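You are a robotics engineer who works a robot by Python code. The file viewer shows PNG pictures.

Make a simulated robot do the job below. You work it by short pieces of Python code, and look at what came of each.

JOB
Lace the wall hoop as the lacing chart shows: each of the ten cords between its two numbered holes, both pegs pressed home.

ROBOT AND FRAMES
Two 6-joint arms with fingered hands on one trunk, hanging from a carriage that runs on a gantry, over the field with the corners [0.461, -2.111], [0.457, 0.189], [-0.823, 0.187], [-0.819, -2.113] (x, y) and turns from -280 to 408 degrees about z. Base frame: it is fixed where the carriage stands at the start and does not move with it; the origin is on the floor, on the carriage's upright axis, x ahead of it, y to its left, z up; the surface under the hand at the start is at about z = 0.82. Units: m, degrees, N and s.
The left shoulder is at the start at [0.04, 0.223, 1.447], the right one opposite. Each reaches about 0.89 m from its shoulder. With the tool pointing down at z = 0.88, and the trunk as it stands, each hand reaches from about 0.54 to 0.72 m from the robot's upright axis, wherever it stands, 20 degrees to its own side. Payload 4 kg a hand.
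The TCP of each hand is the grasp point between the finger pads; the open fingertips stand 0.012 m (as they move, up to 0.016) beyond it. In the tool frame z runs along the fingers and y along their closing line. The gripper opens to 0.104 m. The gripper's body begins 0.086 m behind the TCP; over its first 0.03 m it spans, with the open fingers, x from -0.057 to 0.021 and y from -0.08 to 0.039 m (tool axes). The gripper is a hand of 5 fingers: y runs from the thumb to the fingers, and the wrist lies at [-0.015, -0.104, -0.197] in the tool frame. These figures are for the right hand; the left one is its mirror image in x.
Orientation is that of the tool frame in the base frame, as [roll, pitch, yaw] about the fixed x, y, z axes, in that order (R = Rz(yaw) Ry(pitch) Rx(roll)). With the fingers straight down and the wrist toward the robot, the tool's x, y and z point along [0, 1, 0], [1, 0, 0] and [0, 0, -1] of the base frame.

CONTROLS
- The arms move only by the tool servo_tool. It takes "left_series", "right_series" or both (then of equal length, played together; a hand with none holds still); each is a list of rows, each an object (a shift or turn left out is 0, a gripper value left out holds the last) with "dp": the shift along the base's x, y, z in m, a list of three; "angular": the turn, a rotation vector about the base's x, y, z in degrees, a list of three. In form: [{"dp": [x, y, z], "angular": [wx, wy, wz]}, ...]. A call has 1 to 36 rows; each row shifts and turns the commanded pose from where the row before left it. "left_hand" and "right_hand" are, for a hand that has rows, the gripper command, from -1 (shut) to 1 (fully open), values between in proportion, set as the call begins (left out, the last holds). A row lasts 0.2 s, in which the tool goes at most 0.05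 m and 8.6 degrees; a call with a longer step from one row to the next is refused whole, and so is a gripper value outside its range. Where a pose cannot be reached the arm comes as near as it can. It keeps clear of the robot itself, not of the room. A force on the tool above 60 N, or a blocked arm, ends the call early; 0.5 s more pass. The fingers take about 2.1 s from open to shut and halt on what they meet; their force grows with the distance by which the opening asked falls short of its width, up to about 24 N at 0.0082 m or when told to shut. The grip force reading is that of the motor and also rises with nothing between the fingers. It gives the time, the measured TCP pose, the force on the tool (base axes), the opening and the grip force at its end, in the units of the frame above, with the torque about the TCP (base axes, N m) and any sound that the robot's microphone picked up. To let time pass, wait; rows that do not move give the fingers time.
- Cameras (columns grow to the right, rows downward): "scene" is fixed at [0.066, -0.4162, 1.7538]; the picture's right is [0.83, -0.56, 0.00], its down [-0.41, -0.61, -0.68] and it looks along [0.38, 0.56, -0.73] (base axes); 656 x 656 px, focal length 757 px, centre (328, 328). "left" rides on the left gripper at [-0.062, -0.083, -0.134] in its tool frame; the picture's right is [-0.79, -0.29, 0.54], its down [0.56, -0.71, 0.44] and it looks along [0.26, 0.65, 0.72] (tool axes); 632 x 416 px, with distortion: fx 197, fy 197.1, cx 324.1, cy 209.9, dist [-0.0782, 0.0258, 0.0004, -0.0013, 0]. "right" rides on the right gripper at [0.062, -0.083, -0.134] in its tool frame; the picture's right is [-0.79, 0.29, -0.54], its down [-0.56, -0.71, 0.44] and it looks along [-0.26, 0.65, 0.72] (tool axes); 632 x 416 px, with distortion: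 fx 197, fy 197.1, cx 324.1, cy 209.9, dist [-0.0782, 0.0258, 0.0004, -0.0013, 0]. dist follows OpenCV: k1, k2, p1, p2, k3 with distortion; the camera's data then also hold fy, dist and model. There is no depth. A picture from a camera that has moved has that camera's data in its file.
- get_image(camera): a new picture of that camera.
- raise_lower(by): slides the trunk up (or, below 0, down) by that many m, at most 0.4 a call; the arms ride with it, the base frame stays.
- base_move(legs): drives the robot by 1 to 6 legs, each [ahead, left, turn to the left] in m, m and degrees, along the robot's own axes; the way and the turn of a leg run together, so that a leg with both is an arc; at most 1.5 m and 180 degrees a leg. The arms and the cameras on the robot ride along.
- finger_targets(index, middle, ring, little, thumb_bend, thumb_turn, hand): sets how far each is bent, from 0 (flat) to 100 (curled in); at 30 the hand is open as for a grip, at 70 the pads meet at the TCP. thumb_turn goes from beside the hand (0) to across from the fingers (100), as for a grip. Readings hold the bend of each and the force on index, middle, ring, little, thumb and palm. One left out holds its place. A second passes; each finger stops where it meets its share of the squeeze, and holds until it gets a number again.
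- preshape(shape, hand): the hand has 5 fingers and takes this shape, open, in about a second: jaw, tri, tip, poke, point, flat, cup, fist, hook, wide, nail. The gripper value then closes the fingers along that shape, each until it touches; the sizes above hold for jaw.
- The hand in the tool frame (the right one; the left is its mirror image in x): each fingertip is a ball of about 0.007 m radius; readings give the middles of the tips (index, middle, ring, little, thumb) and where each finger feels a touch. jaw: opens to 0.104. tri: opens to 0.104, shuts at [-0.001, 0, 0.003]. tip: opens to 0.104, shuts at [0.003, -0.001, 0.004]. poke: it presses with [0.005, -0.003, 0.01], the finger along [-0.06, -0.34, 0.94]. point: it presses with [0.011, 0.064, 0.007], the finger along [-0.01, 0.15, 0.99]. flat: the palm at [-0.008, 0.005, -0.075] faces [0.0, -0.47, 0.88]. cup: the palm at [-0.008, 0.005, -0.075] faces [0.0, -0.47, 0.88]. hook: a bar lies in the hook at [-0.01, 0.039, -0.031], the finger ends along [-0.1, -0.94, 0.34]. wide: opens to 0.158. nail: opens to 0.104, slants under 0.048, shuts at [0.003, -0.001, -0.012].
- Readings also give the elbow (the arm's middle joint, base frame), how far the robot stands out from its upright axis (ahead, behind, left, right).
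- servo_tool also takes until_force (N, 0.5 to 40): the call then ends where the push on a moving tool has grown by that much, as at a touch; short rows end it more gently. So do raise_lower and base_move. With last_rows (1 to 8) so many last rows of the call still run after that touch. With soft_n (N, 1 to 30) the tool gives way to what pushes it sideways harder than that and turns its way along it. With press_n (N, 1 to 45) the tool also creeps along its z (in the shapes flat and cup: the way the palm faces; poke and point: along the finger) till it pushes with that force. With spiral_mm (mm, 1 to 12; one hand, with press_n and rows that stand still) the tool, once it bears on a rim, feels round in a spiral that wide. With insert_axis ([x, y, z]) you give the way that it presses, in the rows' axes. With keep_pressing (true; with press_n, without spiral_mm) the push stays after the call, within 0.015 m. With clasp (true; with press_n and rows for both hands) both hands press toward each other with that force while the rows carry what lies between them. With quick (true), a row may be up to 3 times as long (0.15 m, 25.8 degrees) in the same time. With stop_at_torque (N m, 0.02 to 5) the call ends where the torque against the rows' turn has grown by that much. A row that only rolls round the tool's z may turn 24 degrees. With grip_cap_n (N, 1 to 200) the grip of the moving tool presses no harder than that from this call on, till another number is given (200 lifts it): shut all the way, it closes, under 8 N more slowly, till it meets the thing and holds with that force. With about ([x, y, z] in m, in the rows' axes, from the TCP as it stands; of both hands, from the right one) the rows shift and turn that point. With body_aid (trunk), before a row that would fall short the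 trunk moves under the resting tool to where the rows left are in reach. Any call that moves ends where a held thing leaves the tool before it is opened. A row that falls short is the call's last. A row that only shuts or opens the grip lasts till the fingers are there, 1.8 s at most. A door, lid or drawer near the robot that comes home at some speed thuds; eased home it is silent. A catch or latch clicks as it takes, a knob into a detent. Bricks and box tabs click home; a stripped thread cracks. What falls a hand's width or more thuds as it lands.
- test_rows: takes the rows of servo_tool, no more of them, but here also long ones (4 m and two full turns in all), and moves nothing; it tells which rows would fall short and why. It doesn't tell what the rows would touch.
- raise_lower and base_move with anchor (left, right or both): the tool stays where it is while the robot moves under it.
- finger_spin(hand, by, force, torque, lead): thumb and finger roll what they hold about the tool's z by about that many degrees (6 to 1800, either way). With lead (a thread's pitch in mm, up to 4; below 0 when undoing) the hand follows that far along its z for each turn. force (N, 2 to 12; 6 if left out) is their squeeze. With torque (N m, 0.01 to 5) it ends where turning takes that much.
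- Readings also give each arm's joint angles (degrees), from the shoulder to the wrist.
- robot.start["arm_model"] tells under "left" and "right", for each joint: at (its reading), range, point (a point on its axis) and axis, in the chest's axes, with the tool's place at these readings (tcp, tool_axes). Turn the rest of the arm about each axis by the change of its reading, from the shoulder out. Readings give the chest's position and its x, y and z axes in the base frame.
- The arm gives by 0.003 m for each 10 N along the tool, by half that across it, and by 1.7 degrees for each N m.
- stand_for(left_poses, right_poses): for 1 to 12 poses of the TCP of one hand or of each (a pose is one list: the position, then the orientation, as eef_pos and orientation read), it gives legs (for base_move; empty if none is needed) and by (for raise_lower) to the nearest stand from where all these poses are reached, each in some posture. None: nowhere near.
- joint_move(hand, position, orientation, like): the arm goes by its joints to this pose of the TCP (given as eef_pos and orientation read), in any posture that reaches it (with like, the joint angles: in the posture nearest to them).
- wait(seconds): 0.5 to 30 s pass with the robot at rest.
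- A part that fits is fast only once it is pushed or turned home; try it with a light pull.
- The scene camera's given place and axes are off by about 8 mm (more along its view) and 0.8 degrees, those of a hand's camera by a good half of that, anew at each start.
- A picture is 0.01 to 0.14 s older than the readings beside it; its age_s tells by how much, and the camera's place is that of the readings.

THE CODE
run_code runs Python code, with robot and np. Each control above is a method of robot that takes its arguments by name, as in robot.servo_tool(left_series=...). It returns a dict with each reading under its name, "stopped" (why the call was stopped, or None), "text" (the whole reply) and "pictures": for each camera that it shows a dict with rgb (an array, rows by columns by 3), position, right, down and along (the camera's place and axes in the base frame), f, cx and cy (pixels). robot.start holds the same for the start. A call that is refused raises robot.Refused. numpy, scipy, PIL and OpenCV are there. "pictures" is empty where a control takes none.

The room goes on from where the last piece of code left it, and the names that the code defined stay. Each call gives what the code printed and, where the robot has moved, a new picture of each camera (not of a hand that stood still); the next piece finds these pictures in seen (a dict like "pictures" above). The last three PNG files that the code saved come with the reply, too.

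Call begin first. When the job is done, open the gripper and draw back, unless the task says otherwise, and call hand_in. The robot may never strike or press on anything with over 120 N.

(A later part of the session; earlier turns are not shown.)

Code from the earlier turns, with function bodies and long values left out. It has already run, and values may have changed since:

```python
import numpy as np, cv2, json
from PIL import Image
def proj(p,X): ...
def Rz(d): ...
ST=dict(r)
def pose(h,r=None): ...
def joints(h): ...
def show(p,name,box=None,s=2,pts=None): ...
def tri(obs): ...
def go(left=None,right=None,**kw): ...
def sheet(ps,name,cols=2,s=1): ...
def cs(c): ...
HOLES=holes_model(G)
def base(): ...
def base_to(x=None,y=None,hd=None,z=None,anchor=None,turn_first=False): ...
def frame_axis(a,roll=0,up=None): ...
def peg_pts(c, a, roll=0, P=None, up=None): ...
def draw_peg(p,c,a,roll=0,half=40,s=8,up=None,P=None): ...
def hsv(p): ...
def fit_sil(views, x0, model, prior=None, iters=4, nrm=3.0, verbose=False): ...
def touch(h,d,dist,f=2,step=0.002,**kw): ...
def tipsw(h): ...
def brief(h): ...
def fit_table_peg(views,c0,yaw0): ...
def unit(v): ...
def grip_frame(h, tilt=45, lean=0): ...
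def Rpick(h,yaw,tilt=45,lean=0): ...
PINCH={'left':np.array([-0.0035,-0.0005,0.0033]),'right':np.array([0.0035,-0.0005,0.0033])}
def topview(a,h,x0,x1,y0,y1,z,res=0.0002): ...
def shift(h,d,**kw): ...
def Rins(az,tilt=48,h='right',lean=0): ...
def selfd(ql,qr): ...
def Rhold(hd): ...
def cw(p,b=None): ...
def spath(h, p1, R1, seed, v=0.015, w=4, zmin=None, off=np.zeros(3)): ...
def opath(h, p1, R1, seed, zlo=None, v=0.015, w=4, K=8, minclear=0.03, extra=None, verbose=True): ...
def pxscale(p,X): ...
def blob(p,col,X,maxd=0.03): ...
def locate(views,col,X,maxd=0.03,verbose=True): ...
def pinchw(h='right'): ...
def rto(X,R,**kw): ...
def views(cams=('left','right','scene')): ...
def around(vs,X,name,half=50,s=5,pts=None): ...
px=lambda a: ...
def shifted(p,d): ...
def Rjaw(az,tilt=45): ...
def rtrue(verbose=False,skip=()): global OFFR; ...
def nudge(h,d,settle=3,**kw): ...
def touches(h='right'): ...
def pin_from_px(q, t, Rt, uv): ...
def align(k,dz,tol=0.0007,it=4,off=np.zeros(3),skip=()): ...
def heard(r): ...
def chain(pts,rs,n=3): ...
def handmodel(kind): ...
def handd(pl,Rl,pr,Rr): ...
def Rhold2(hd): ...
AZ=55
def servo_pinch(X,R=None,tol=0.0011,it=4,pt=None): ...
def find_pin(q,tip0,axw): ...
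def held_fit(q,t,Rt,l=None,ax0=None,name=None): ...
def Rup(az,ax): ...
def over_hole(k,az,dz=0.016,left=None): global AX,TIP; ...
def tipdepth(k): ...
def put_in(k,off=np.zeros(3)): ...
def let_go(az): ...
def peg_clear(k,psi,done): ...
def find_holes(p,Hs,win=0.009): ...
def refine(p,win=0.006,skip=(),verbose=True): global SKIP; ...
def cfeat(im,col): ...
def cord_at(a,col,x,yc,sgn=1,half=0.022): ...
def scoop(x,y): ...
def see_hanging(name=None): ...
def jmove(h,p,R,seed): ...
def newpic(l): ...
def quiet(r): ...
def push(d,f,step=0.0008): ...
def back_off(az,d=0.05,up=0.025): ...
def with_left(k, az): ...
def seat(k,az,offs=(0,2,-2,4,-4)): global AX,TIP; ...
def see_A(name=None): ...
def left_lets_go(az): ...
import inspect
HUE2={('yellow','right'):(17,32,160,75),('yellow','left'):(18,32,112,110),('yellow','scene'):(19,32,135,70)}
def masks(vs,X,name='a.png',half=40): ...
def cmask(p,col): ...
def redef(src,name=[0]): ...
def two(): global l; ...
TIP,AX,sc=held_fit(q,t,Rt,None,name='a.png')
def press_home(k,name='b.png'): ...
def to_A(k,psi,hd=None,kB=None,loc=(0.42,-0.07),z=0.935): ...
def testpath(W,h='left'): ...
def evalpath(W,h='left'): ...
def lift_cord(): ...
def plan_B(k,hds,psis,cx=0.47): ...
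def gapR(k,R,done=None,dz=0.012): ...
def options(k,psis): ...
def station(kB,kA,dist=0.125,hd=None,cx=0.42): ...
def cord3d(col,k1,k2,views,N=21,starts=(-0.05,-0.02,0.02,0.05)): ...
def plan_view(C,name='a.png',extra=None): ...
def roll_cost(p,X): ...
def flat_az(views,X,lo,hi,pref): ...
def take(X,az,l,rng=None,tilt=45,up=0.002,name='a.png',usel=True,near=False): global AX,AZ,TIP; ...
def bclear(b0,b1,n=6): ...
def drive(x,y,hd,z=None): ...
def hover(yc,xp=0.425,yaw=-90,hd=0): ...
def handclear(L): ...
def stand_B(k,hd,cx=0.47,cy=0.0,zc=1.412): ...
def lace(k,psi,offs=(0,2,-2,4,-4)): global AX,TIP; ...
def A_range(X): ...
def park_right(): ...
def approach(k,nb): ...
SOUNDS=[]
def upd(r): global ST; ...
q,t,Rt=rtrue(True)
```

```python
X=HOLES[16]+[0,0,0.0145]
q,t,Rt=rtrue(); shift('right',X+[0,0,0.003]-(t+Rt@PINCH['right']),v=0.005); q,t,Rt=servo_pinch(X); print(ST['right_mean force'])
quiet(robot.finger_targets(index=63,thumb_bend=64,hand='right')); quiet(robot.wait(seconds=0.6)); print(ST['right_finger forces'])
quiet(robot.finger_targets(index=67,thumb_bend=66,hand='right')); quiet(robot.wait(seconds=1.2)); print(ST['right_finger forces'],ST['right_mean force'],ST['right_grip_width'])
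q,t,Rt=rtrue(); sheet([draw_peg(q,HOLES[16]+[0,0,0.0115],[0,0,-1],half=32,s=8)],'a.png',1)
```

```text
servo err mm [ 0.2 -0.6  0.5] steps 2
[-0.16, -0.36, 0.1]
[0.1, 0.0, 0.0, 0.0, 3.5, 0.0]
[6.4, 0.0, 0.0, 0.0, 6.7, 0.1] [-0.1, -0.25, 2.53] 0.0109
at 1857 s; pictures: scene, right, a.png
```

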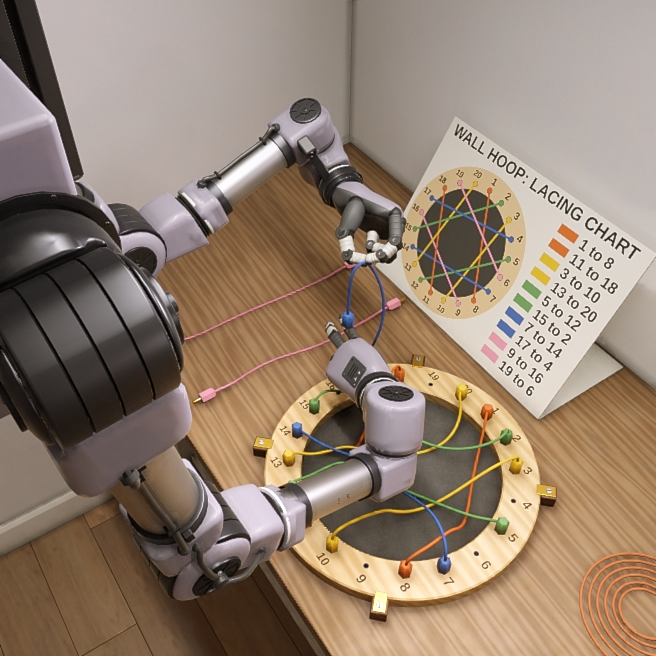

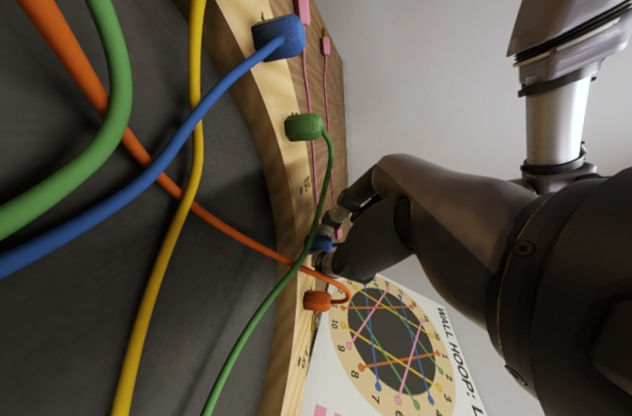

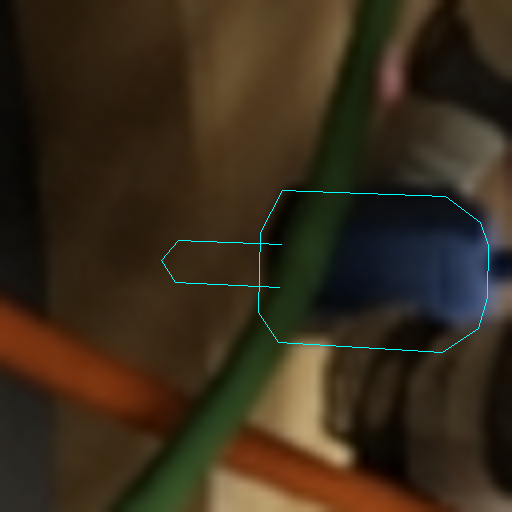

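```python
z0=pose('right')[0][2]
for i in range(6):
    nudge('right',[0,0,0.001]); F=ST['right_mean force']; print(round((pose('right')[0][2]-z0)*1000,1),F,ST['right_finger forces'])
    if F[2]<-2.3: break
nudge('right',[0,0,-0.0015]); print(ST['right_mean force'])
quiet(robot.finger_targets(index=60,thumb_bend=62,hand='right')); quiet(robot.wait(seconds=0.5))
quiet(robot.servo_tool(right_series=[{'dp':[0,0,0.003]}]*3+[{}]*2))
quiet(robot.finger_targets(index=58,thumb_bend=59,hand='right'))
shift('right',[0,0,0.028],v=0.006); upd(robot.wait(seconds=0.5)); q,t,Rt=rtrue(True)
sheet([draw_peg(q,HOLES[k-1]+[0,0,0.0115],[0,0,-1],half=28,s=9) for k in (17,18,15)],'a.png',3)
```

```text
0.3 [0.06, -0.14, 1.64] [6.3, 0.0, 0.0, 0.0, 6.5, 0.1]
0.4 [-0.06, -0.09, 0.72] [6.3, 0.0, 0.0, 0.0, 6.3, 0.0]
1.4 [-0.1, -0.56, -1.6] [5.9, 0.0, 0.0, 0.1, 6.0, 0.0]
1.9 [-0.11, 0.41, -2.7] [6.3, 0.1, 0.0, 0.1, 5.6, 0.1]
[-0.63, 0.35, 0.59]
  right holes [16, 19] shift [ 0.1 -2.9 -1.3] res 0.03
at 1869 s; pictures: scene, right, a.png
```

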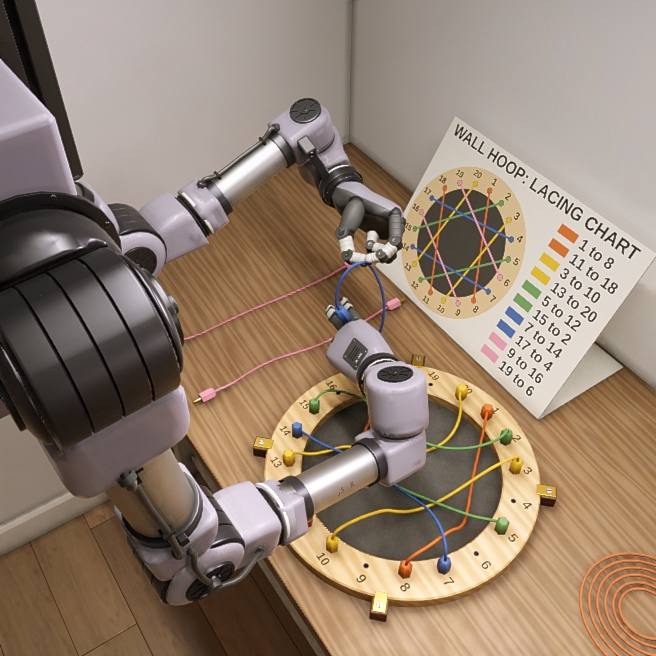

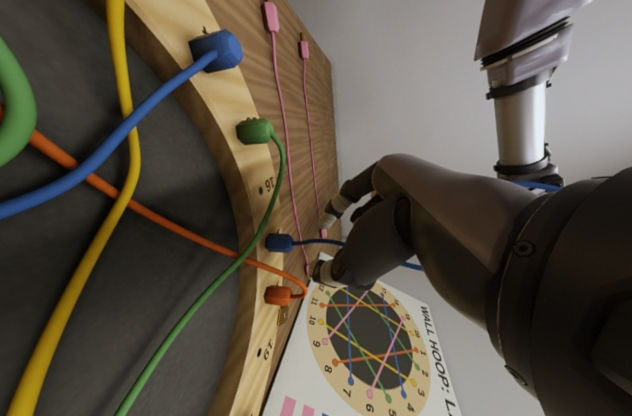

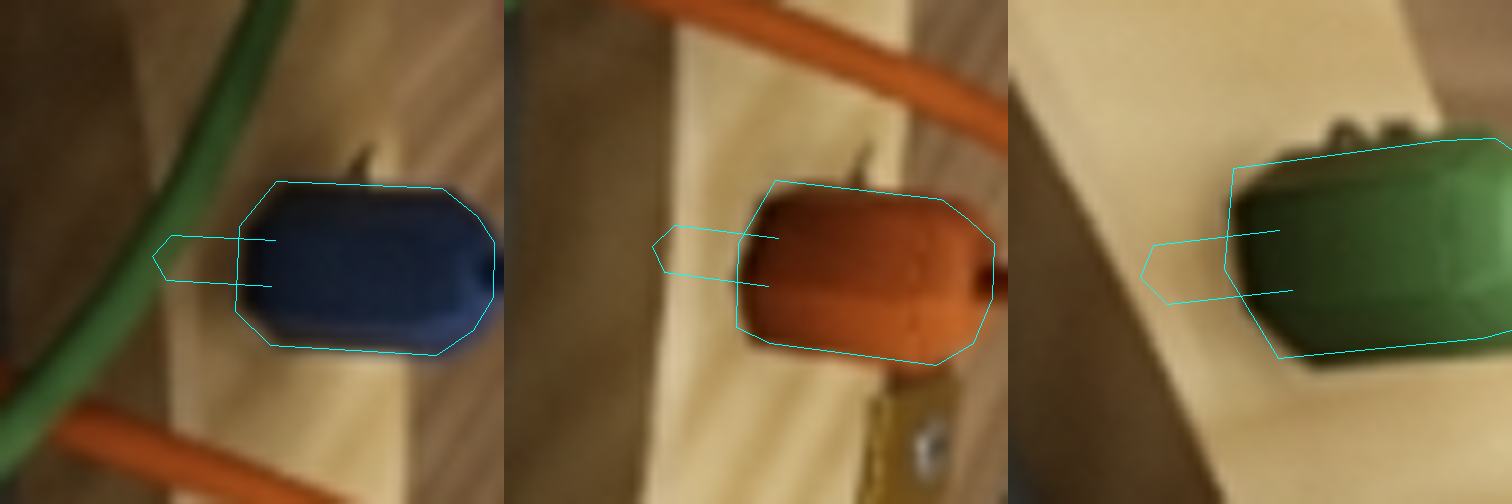

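```python
back_off(28,d=0.06,up=0.012)
station(17,4,hd=-3)
A_,l,n=see_A('c.png')
```

```text
via [0.12  0.097 3.3  ] clear 0.092 chart cord span 0.069
   via [ 0.12   0.097 -3.   ] clear 0.070 chart cord span 0.115
   via [ 0.062  0.157 -3.   ] clear 0.125 chart cord span 0.057
base [ 0.1152  0.0929 -3.5     1.411 ]
  left [0.5443 0.0631 1.0371] [  19.   -4.   83.   78. -101.  -10.]
  A [0.5244 0.0771 0.943 ] offset [-0.0207  0.0128 -0.0941] [('left', 0.1), ('scene', 0.2)]
at 1883 s; pictures: scene, right, left, c.png
```

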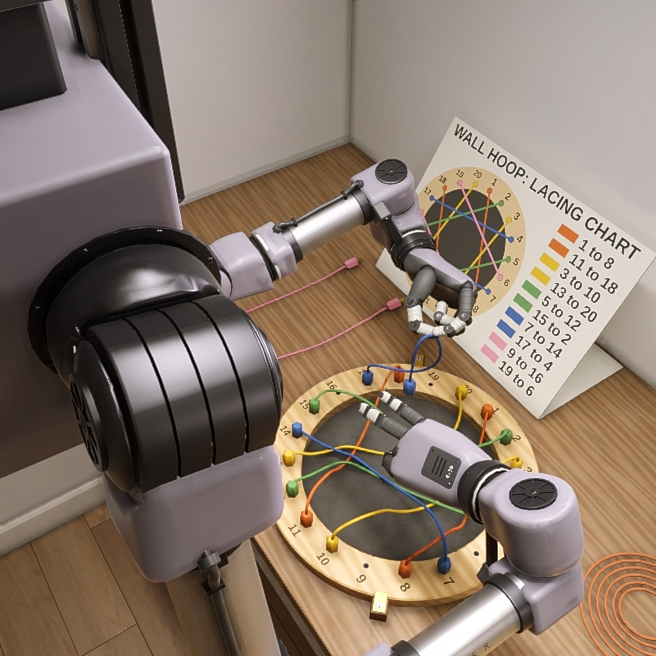

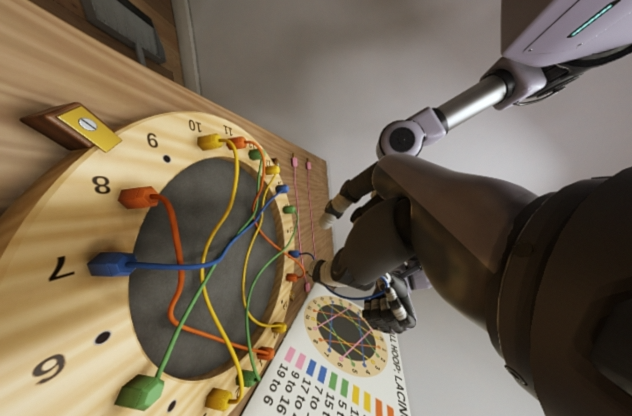

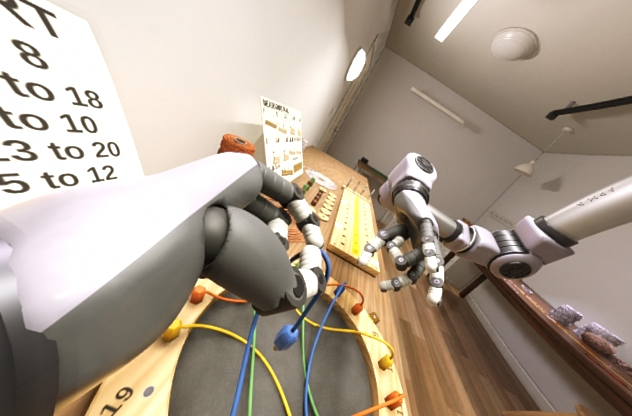

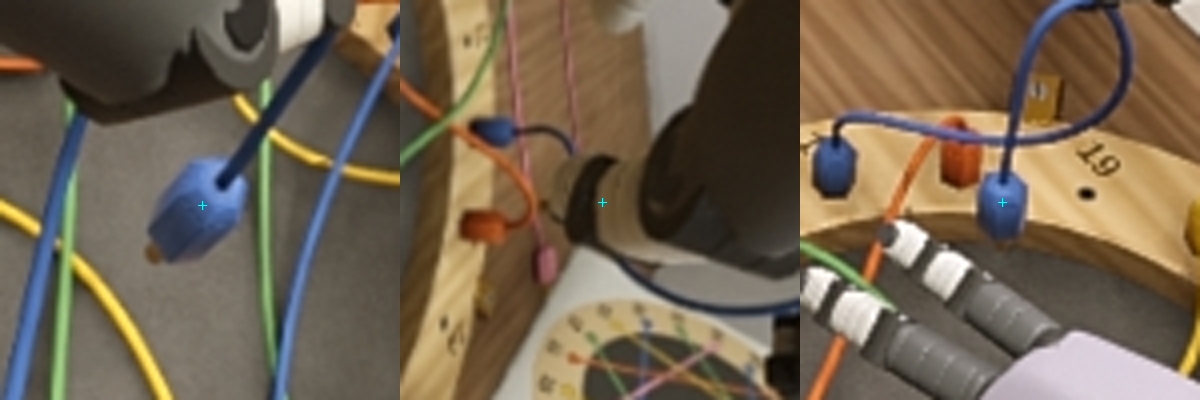

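```python
rng=A_range(A_)
take(A_,base()[2]+52,l,rng=rng)
```

```text
open directions [28. 30. 34. 36. 40. 42. 46. 48. 52. 54. 58. 60. 64. 66. 70. 72.]
OFF right [-0.0001 -0.0028  0.0015] [0.  0.  0.2] []
OFF right [-0.0009  0.0024 -0.0025] [-0.  -0.1  0. ] []
  peg [0.5247 0.0772 0.9434] moved mm [0.3 0.1 0.4] [('left', 363), ('right', 380)]
   left [1.33 1.35 1.37 1.6  1.81 1.99 1.5  1.   1.31 1.91 1.6  1.39]
   right [2.49 2.46 2.26 2.04 1.75 1.31 1.   1.01 1.32 1.75 2.13 2.37]
   corner at 35 -> approach 40.5
  peg [0.5247 0.0772 0.9434] moved mm [ 0.  -0.1 -0.1] [('left', 363), ('right', 386)]
  hand gap 0.012
  servo err mm [-0.8  0.3 -0.4] steps 0
  peg off by px 0.5158544386929803
  grip [9.6, 0.0, 0.0, 0.0, 9.7, 0.1] [0.0057, 0.0067, 0.0021] [-0.0007, -0.017, 0.0044] 0.0104
  held: pin score 0.62 edges [18, 17] cost 0.27 axis [-0.023  0.007 -1.   ] grip-centre mm [ 3.8 -0.7  2.5]
at 1901 s; pictures: scene, right, a.png
```

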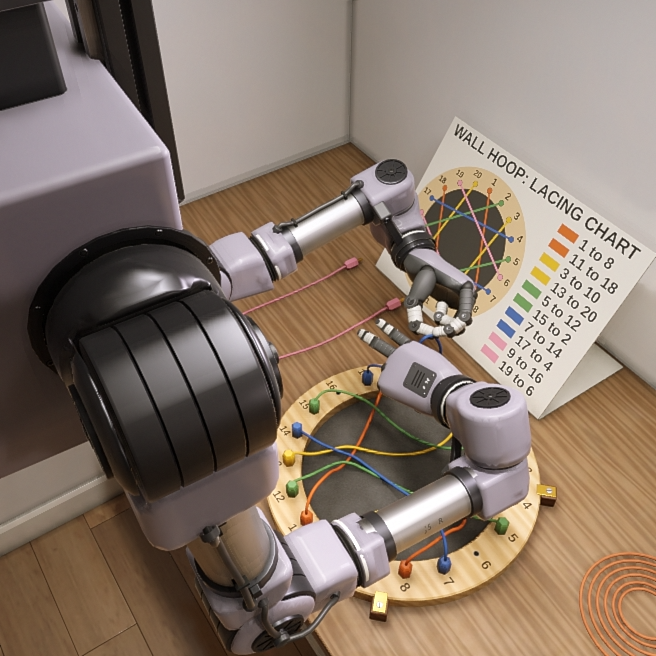

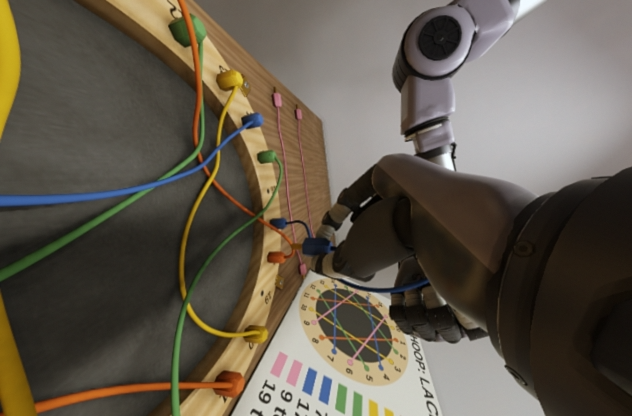

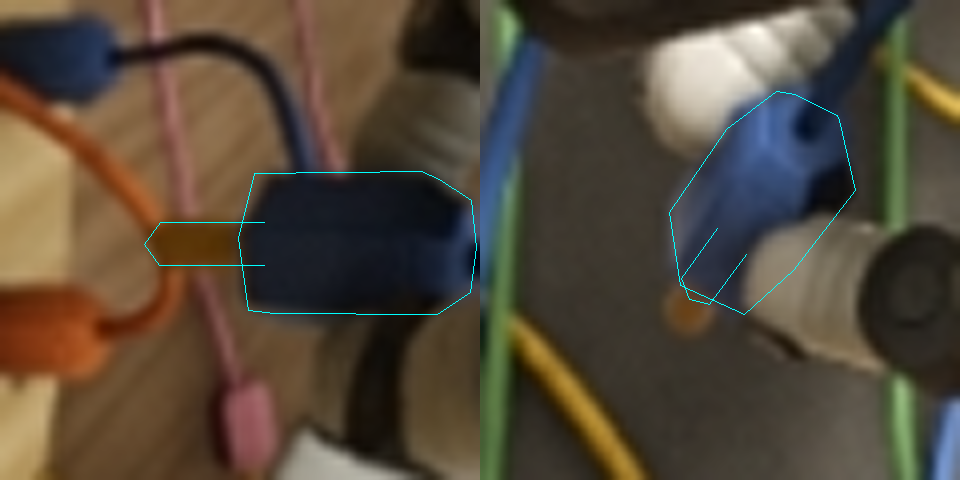

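```python
q,t,Rt=rtrue(); c_=TIP-AX*0.026; AX=unit(AX+Rt.T@(0.09*(Rz(AZ+25)@[1,0,0]))); TIP=c_+AX*0.026
left_lets_go(AZ)
for psi in (15,20,25,30,35): print(psi,round(gapR(4,Rup(psi,AX)),4))
q,t,Rt=to_A(4,25,hd=-8,kB=17,loc=(0.455,-0.06))
around([q],HOLES[3]+[0,0,0.014],'a.png',70,6,HOLES[1:7])
```

```text
15 0.0179
20 0.0216
25 0.0251
30 0.0246
35 0.0219
  peg after base move [ 0.5705 -0.0501] from other hole 0.234
  peg after base move [ 0.5622 -0.0852] from other hole 0.267
  drive clearance (0.13054542672723457, 'hoop', 17, 'right')
base [ 0.123   0.0398 -7.7     1.4122]
  right holes [4, 6] shift [ 0.8 -1.7 -1. ] res 0.02
  held: pin score 0.57 edges [8] cost 0.26 axis [-0.114 -0.006 -0.994] grip-centre mm [ 2.2 -0.9  2.4]
  tip-hole mm [-2.9  0.4 18.1] [   6.    4.   73. -116.   74.   38.]
at 1919 s; pictures: scene, right, left, a.png
```

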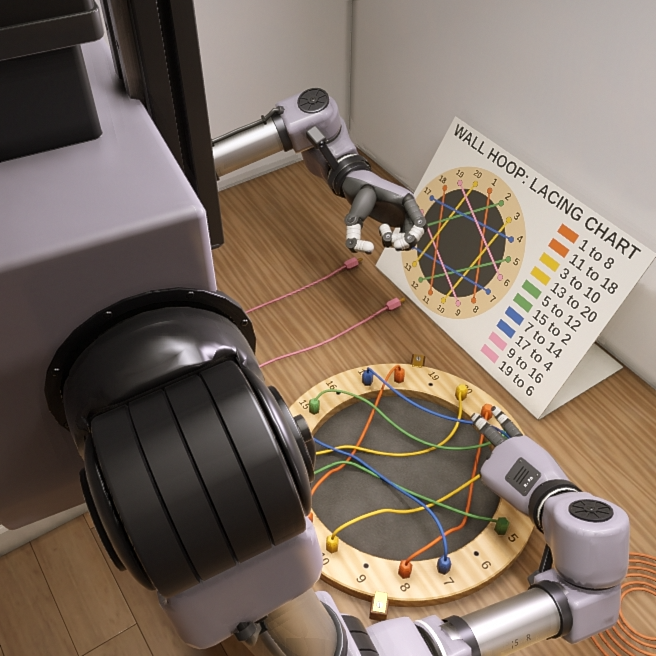

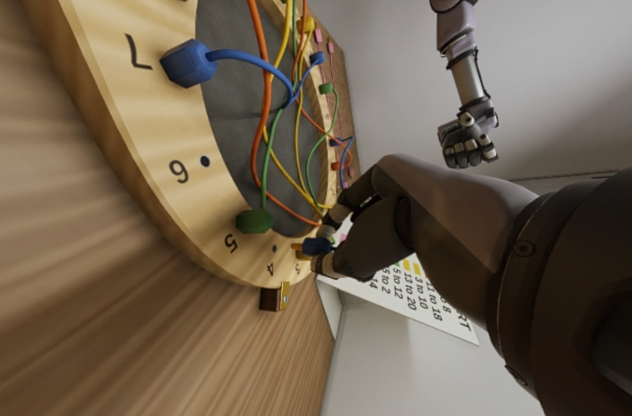

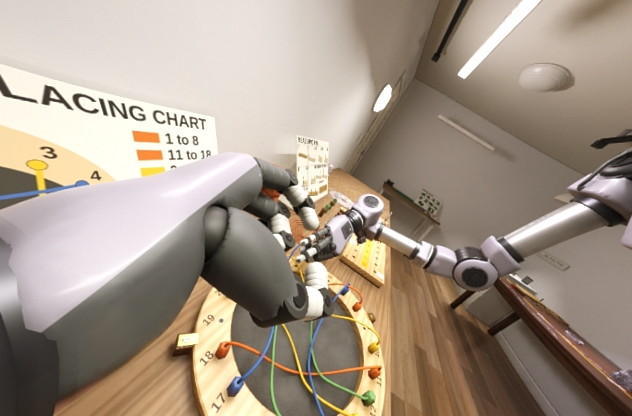

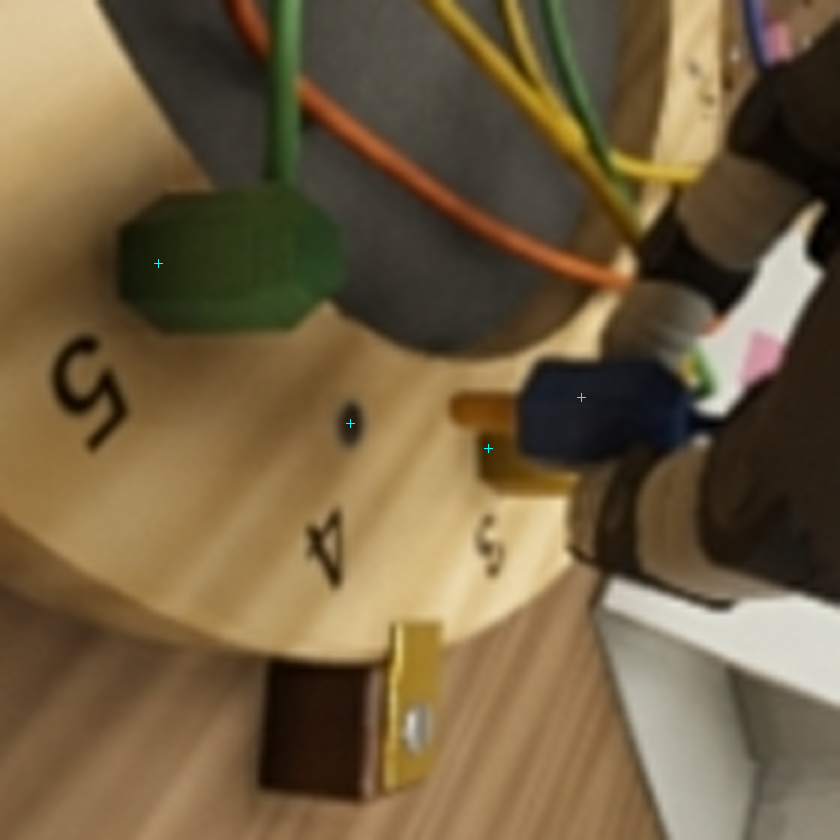

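```python
q,t,Rt=servo_pinch(HOLES[3]+[0,0,0.006],pt=TIP,tol=0.0015)
T2,A2,sc=held_fit(q,t,Rt,None,name='a.png'); print((Rt@(T2-TIP)*1000).round(1)); TIP,AX=T2,A2
```

```text
servo err mm [-0.2 -0.9 -0.3] steps 2
  held: pin score 0.68 edges [6] cost 0.27 axis [-0.071  0.008 -0.997] grip-centre mm [ 2.6 -0.9  2.6]
[ 0.6  0.4 -0.3]
at 1921 s; pictures: scene, right, a.png
```

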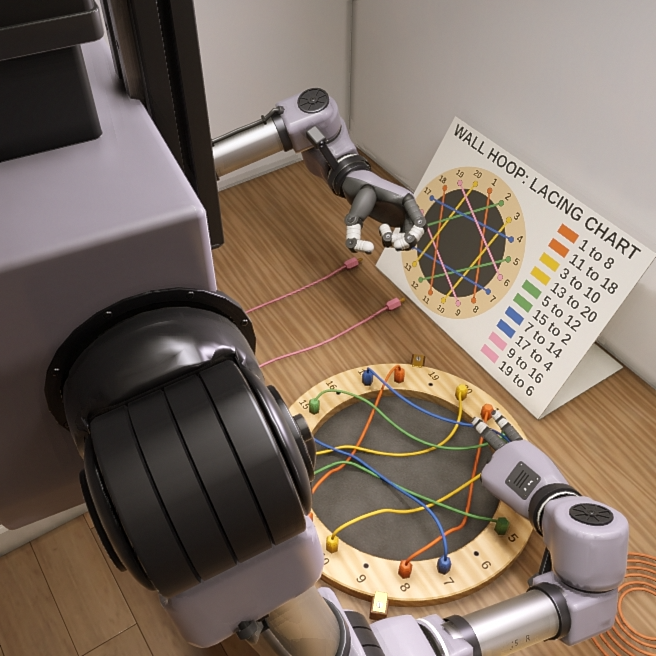

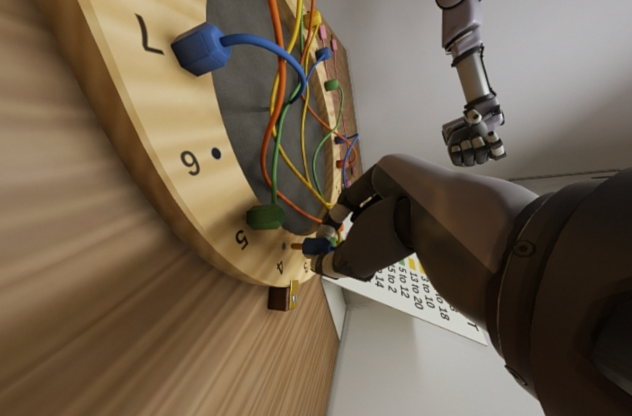

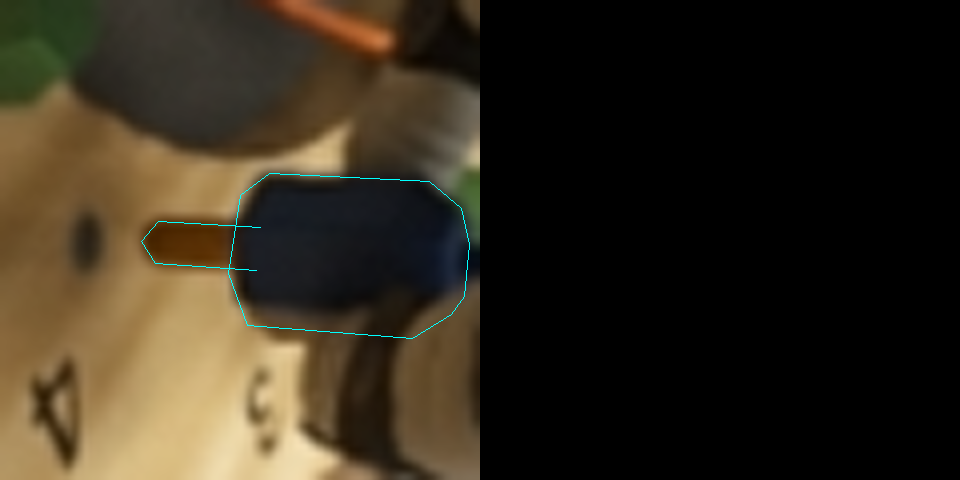

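```python
src=inspect.getsource(seat).replace("ims=[]; cam=","n0=len(SOUNDS); ims=[]; cam=").replace("    return sn\n","    return sn or any('snap' in str(x) for x in SOUNDS[n0:])\n"); redef(src)
sn=seat(4,25,(-1,-3,1,3,-5))
if not sn: sn=press_home(4,'a.png')
print(sn)
```

```text
servo err mm [0.2 0.3 0.1] steps 3
  offset -1 push [-1.   0.2 -9.4] [0.1, -0.5, 1.4] []
    [ -1.    0.8 -12.8] [-0.92  0.91  7.2 ] []
  end [ -1.    0.8 -12.8] [-0.92  0.91  7.2 ] no snap
  open [0.0079, 0.0241, 0.0034] [-0.0007, -0.0211, 0.0027] [0.1, 0.0, 0.1, 0.0, 0.1, 0.0] [-0.2, -0.3, -0.4]
OFF right [ 0.0027 -0.0009  0.0014] [0. 0. 0.] []
  servo err mm [ 0.1 -0.4  0.3] steps 2
  closed [0.0059, 0.0053, 0.0016] [-0.0004, -0.0069, 0.0017] [0.0, 0.0, 0.1, 0.0, 0.1, 0.1]
  push [-0.2  0.4 39. ] [0.2, 0.5, 2.1] []
    [ 0.3  0.4 37.9] [-0.02  0.13  3.97] [] [0.0, 0.0, 0.0, 0.0, 0.0, 0.1]
    [ 0.3  0.8 37.3] [0.18 0.01 6.47] [] [0.1, 0.1, 0.1, 0.1, 0.1, 0.0]
    [ 1.3  0.2 35.9] [1.91 0.67 5.15] [] [1.8, 0.0, 0.0, 0.0, 0.0, 0.0]
STOPPED: stopped in row 3 (right hand): the held thing left the tool; the commanded pose is now the measured one
    [-0.1  0.3 33.6] [1.91 0.67 5.15] [] [0.1, 0.0, 0.1, 0.0, 0.0, 0.0]
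    [ 0.4  2.1 32.1] [-0.5   1.49  3.33] [] [4.9, 0.0, 0.0, 0.0, 0.0, 0.0]
    [ 0.1  2.7 30.5] [-0.18  1.69  5.26] [] [4.8, 0.1, 0.0, 0.1, 0.1, 0.1]
   [sound] ['heard: snap']
    [ 0.6  1.6 29.3] [-0.64  1.64  6.  ] ['heard: snap'] [5.1, 0.0, 0.0, 0.0, 0.1, 0.0]
STOPPED: stopped in row 5 (right hand): the held thing left the tool; the commanded pose is now the measured one
  end [ 0.5  1.4 29.5] [-0.83, 1.66, 5.26]
True
at 1962 s; pictures: scene, right, b.png, a.png
```

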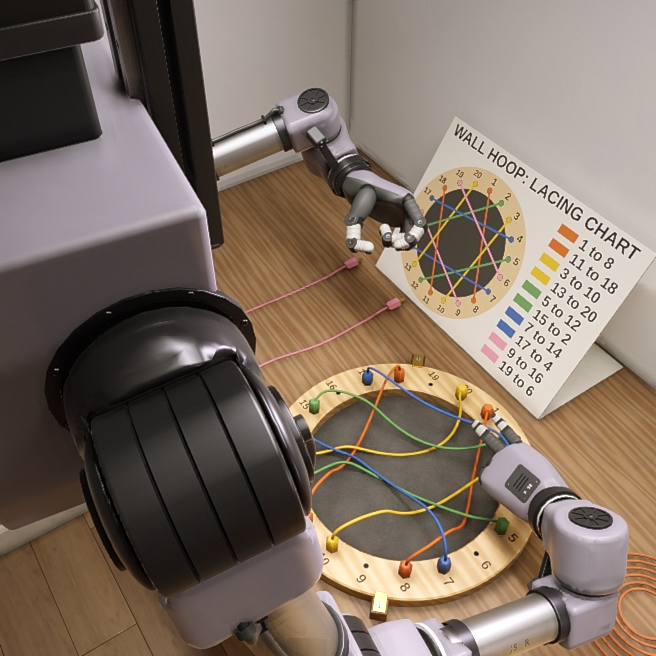

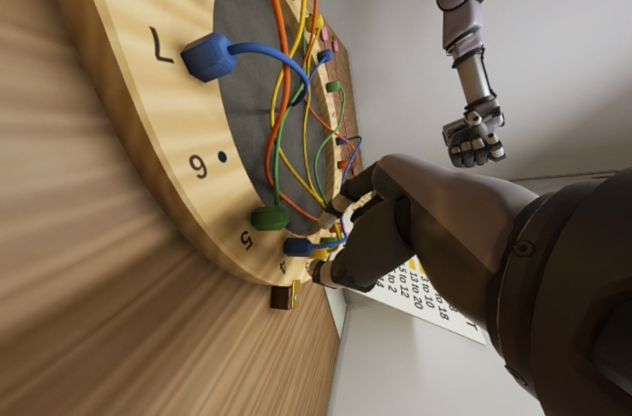

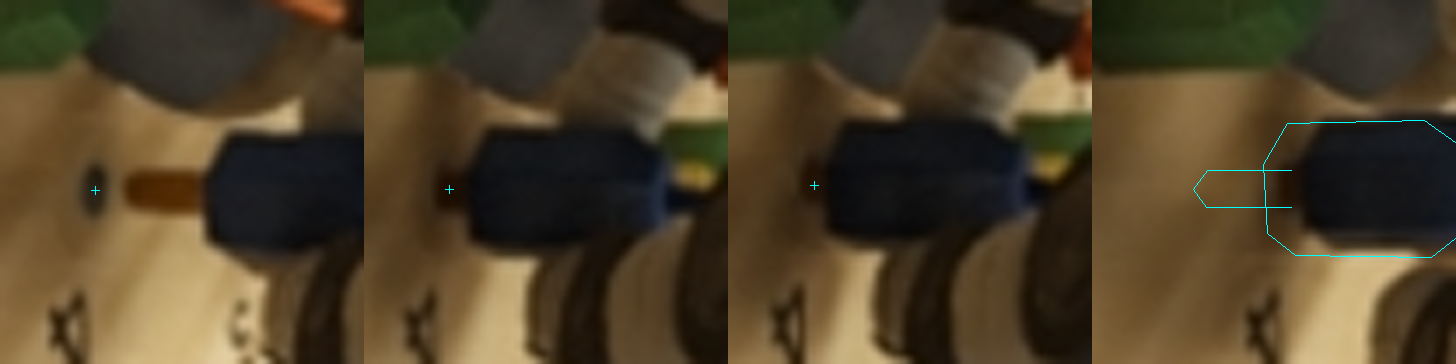

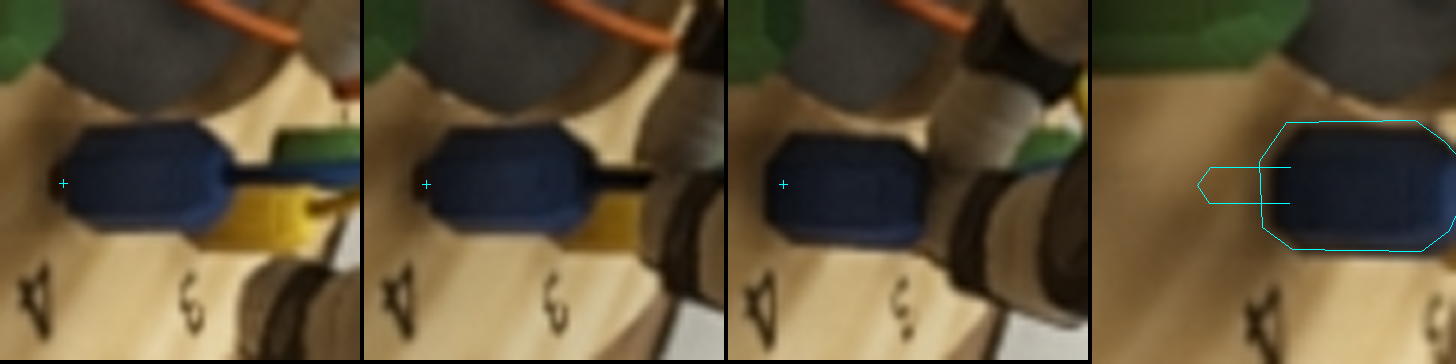

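```python
shift('right',[0,0,0.008],v=0.005,settle=0); back_off(25,d=0.04,up=0.025); shift('right',[0,0,0.04],v=0.015); park_right()
COL='pink'
a=hover(0.316)
print(cord_at(a,COL,0.425,0.316,-1),joints('left'),tipsw('left')[[0,4]],ST['left_grip_width'])
Image.fromarray(topview(a,'left',0.29,0.50,0.24,0.39,0.8225,0.0003)).save('a.png')
```

```text
drive clearance (0.13952107145276366, 'chart', 10, 'left') 
base [-0.0148  0.0154 -0.4     1.4183]
left opath n 15 margin 17 clear 0.107 table 17 zmin 0.900 x 0.39..0.44 [ 12.  21.  88.  58. -98. -84.]
OFF left [ 0.0026 -0.0013 -0.0022] [ 0.2 -0.1 -0.1] []
(0.3168, 1.7, 51) [ 13.7  17.5  77.1  53.8 -93.1 -92.1] [[0.4209 0.303  0.8607]
 [0.4268 0.329  0.863 ]] 0.0122
at 1978 s; pictures: scene, right, left, a.png
```

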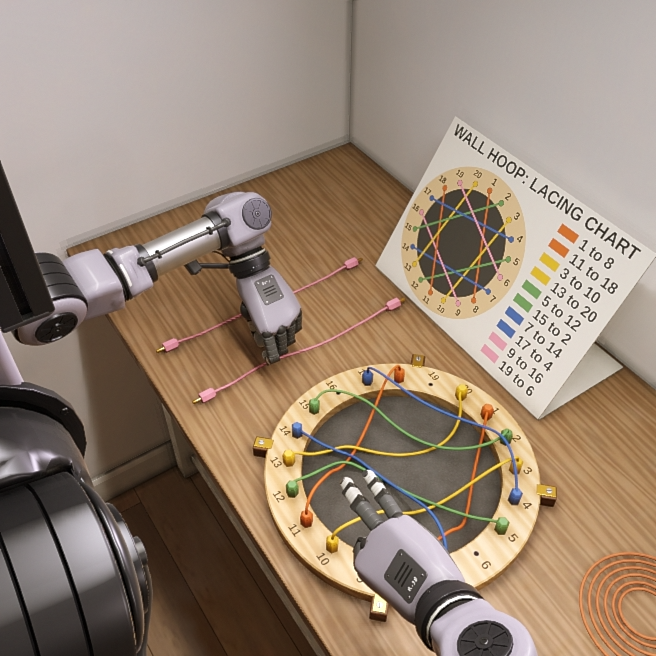

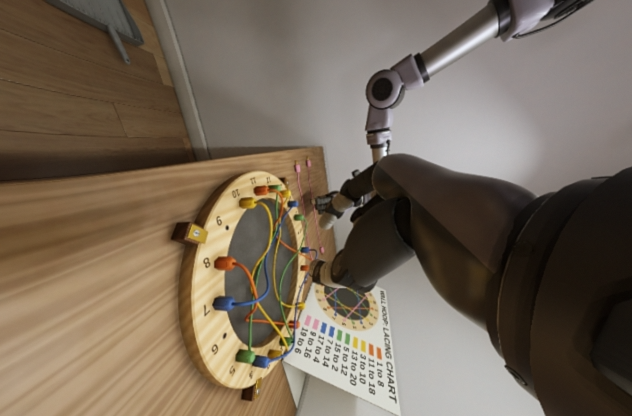

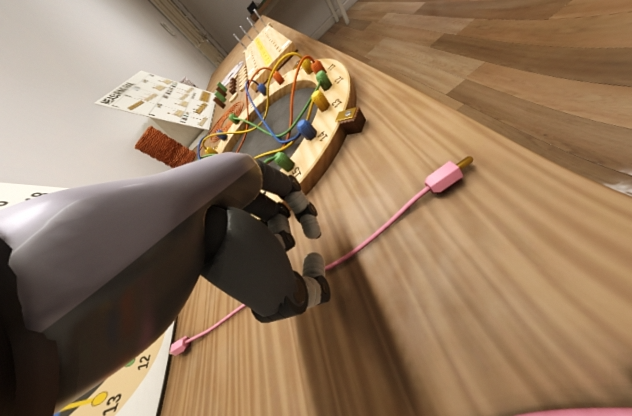

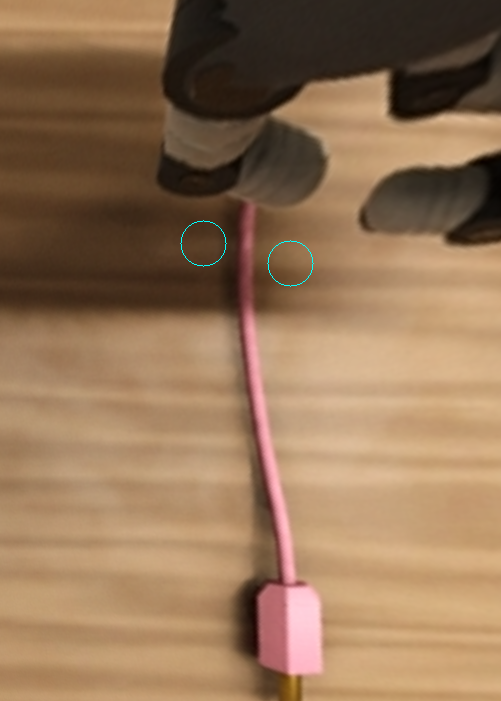

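```python
src=inspect.getsource(refine).replace("        return p0\n    Rc","        return shifted(p,OFFR) if p['cam']=='right' else p0\n    Rc"); redef(src)
scoop(0.425,0.3165); print(joints('left'),pose('left')[0])
for k in (16,9,19,6): print(k,[(a,round(peg_clear(k,a,[j for j in range(1,21) if j!=k])*1000)) for a in range(-40,120,10)])
```

```text
down [[0.4225, 0.3053, 0.8251], [0.4294, 0.3306, 0.8279]] [1.3, 0.0, 0.0, 0.0, 2.0, 0.0]
  lifted [-0.0058, 0.0028, -0.0118] [-0.0002, -0.0085, -0.0131]
[ 14.   17.5  75.9  53.7 -92.7 -92.8] [0.4269 0.3166 0.847 ]
16 [(-40, -9), (-30, -4), (-20, 3), (-10, 11), (0, 17), (10, 15), (20, 18), (30, 14), (40, 9), (50, 3), (60, 0), (70, -1), (80, -1), (90, 0), (100, -7), (110, -9)]
9 [(-40, 13), (-30, 7), (-20, 2), (-10, 0), (0, -1), (10, 0), (20, 3), (30, 7), (40, 9), (50, 3), (60, -4), (70, -9), (80, -9), (90, -6), (100, -1), (110, 6)]
19 [(-40, 17), (-30, 16), (-20, 12), (-10, 6), (0, 2), (10, 0), (20, -1), (30, 0), (40, -3), (50, -9), (60, -9), (70, -8), (80, -2), (90, 5), (100, 13), (110, 21)]
6 [(-40, 2), (-30, 9), (-20, 17), (-10, 24), (0, 19), (10, 15), (20, 10), (30, 4), (40, 1), (50, -1), (60, -1), (70, 2), (80, 6), (90, 10), (100, 6), (110, -1)]
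at 1987 s; pictures: scene, left
```

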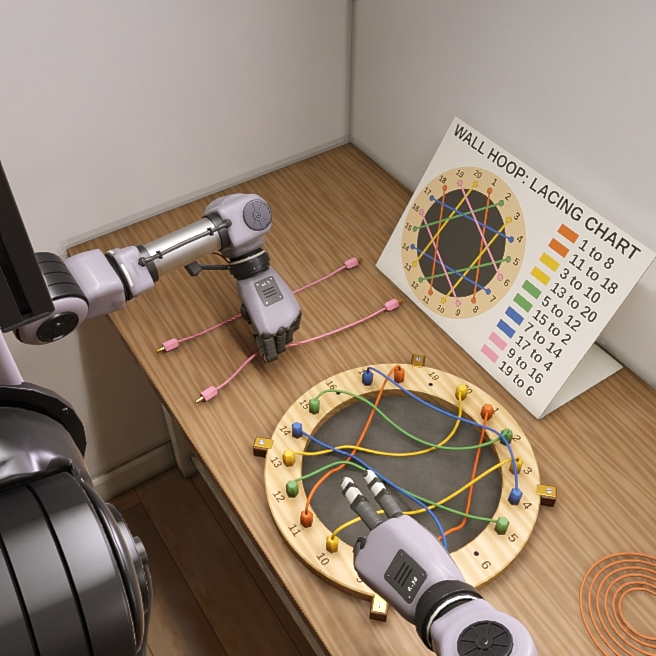

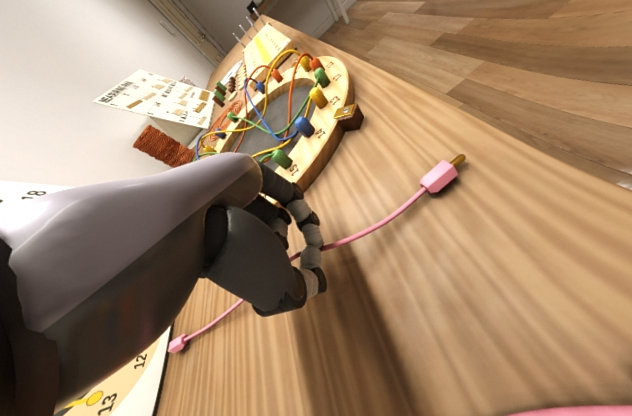

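```python
go(right=(cw([0.34,-0.15,1.02]),None),v=0.02)
s_clear=cs('scene')
lift_cord()
OFFB=np.array([0.012,0.003,-0.243]); OFFA=np.array([-0.02,0.008,-0.094])
stand_B(16,1)
HUE2.update({('pink','right'):(160,7,35,25),('pink','left'):(148,5,25,60),('pink','scene'):(155,5,35,50)})
B,A_,l=see_hanging('a.png'); masks([l,rtrue()[0],cs('scene')],B if B is not None else pose('left')[0]+OFFB,'b.png')
```

```text
lift path (True, 23, 0.084, array([ 13.,  48., 102., 102., -75.,   3.]))
left opath n 16 margin 14 clear 0.191 wally 10 zmin 1.141 x 0.43..0.46 [  24.   15.   99.  102. -101.   12.]
  drive clearance (0.1907925396703904, 'wally', 4, 'left') 
base [0.0126 0.1826 1.     1.4506]
  hole in chest frame [ 0.4693 -0.0029] [  27.   -3.   98.   85. -103.   13.] [0.4663 0.1882 1.183 ]
[('left', ([222.9, 371.6], 326)), ('right', ([305.1, 270.6], 322)), ('scene', ([337.9, 350.2], 336))]
  -> [0.4828 0.1877 0.9358] [1.4, 2.0, 2.2]
[('left', ([291.2, 327.7], 360)), ('right', None), ('scene', None)]
  offsets [ 0.0165 -0.0007 -0.2472] None
at 2011 s; pictures: scene, right, left, a.png, b.png
```

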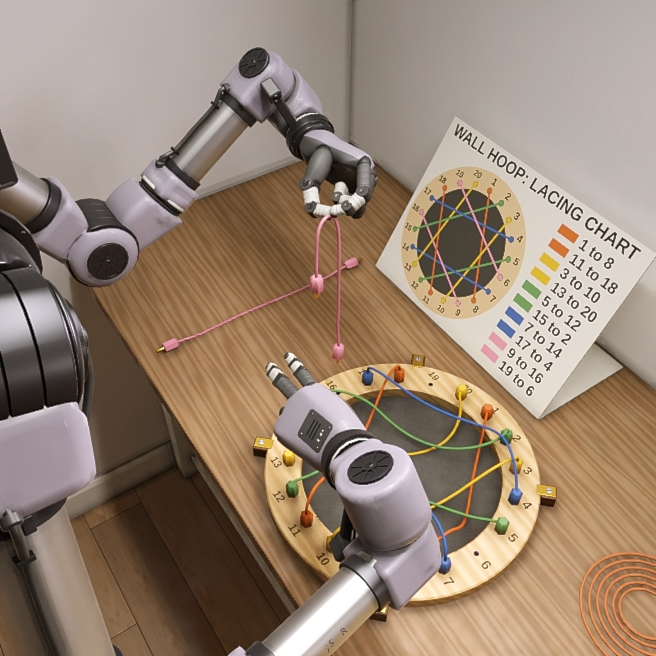

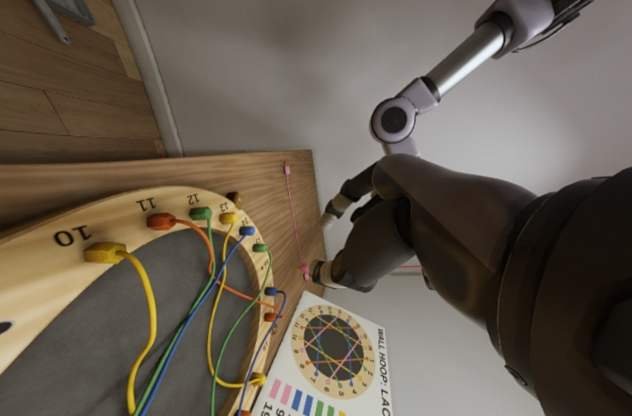

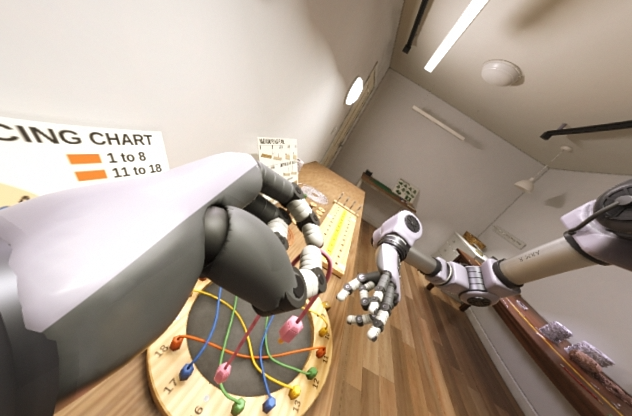

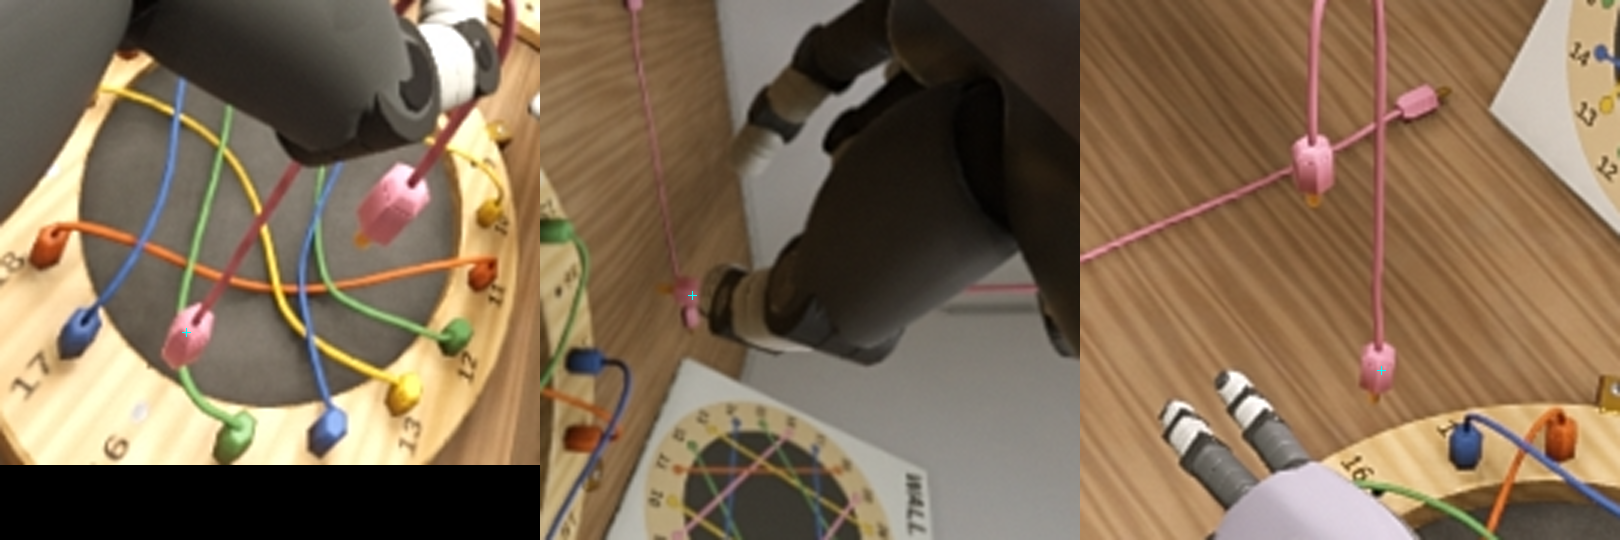

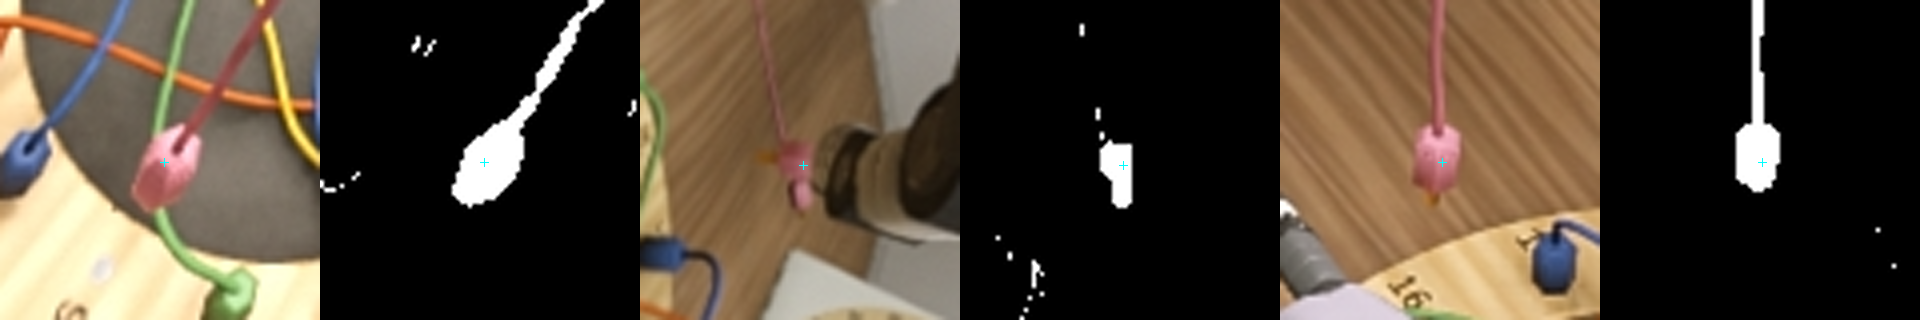

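```python
s=cs('scene'); q,t,Rt=rtrue()
B,e=locate([l,s],COL,B,0.015); A_,e=tri([(l,(291.2,327.7)),(s,(317.4,284.0))]); print(A_,e)
OFFA=Rz(-base()[2])@(A_-pose('left')[0]); print(OFFA)
C=[]
for col,k1,k2,c in (('green',15,2,(0,170,0)),('blue',17,4,(0,60,255)),('yellow',3,10,(230,190,0)),('orange',1,8,(255,120,0)),('blue',7,14,(0,60,255))):
    P,cst=cord3d(col,k1,k2,[l,s_clear,q],N=17,starts=(-0.04,0,0.04)); print(col,k1,k2,round(cst)); C.append((P,c))
plan_view(C)
sheet([show(p,None,(120,150,400,416) if p['cam']!='scene' else (270,340,550,606),2,proj(p,np.vstack([P for P,c in C]))) for p in (q,s_clear,l)],'b.png',3)
```

```text
[('left', ([222.9, 371.6], 342)), ('scene', ([337.9, 350.2], 337))]
  -> [0.4811 0.1888 0.9399] [0.2, 0.2]
[0.4466 0.1882 1.0894] [0.7, 0.5]
[-0.0197  0.0003 -0.0936]
green 15 2 53
blue 17 4 108
yellow 3 10 167
orange 1 8 164
blue 7 14 75
at 2011 s; pictures: a.png, b.png
```

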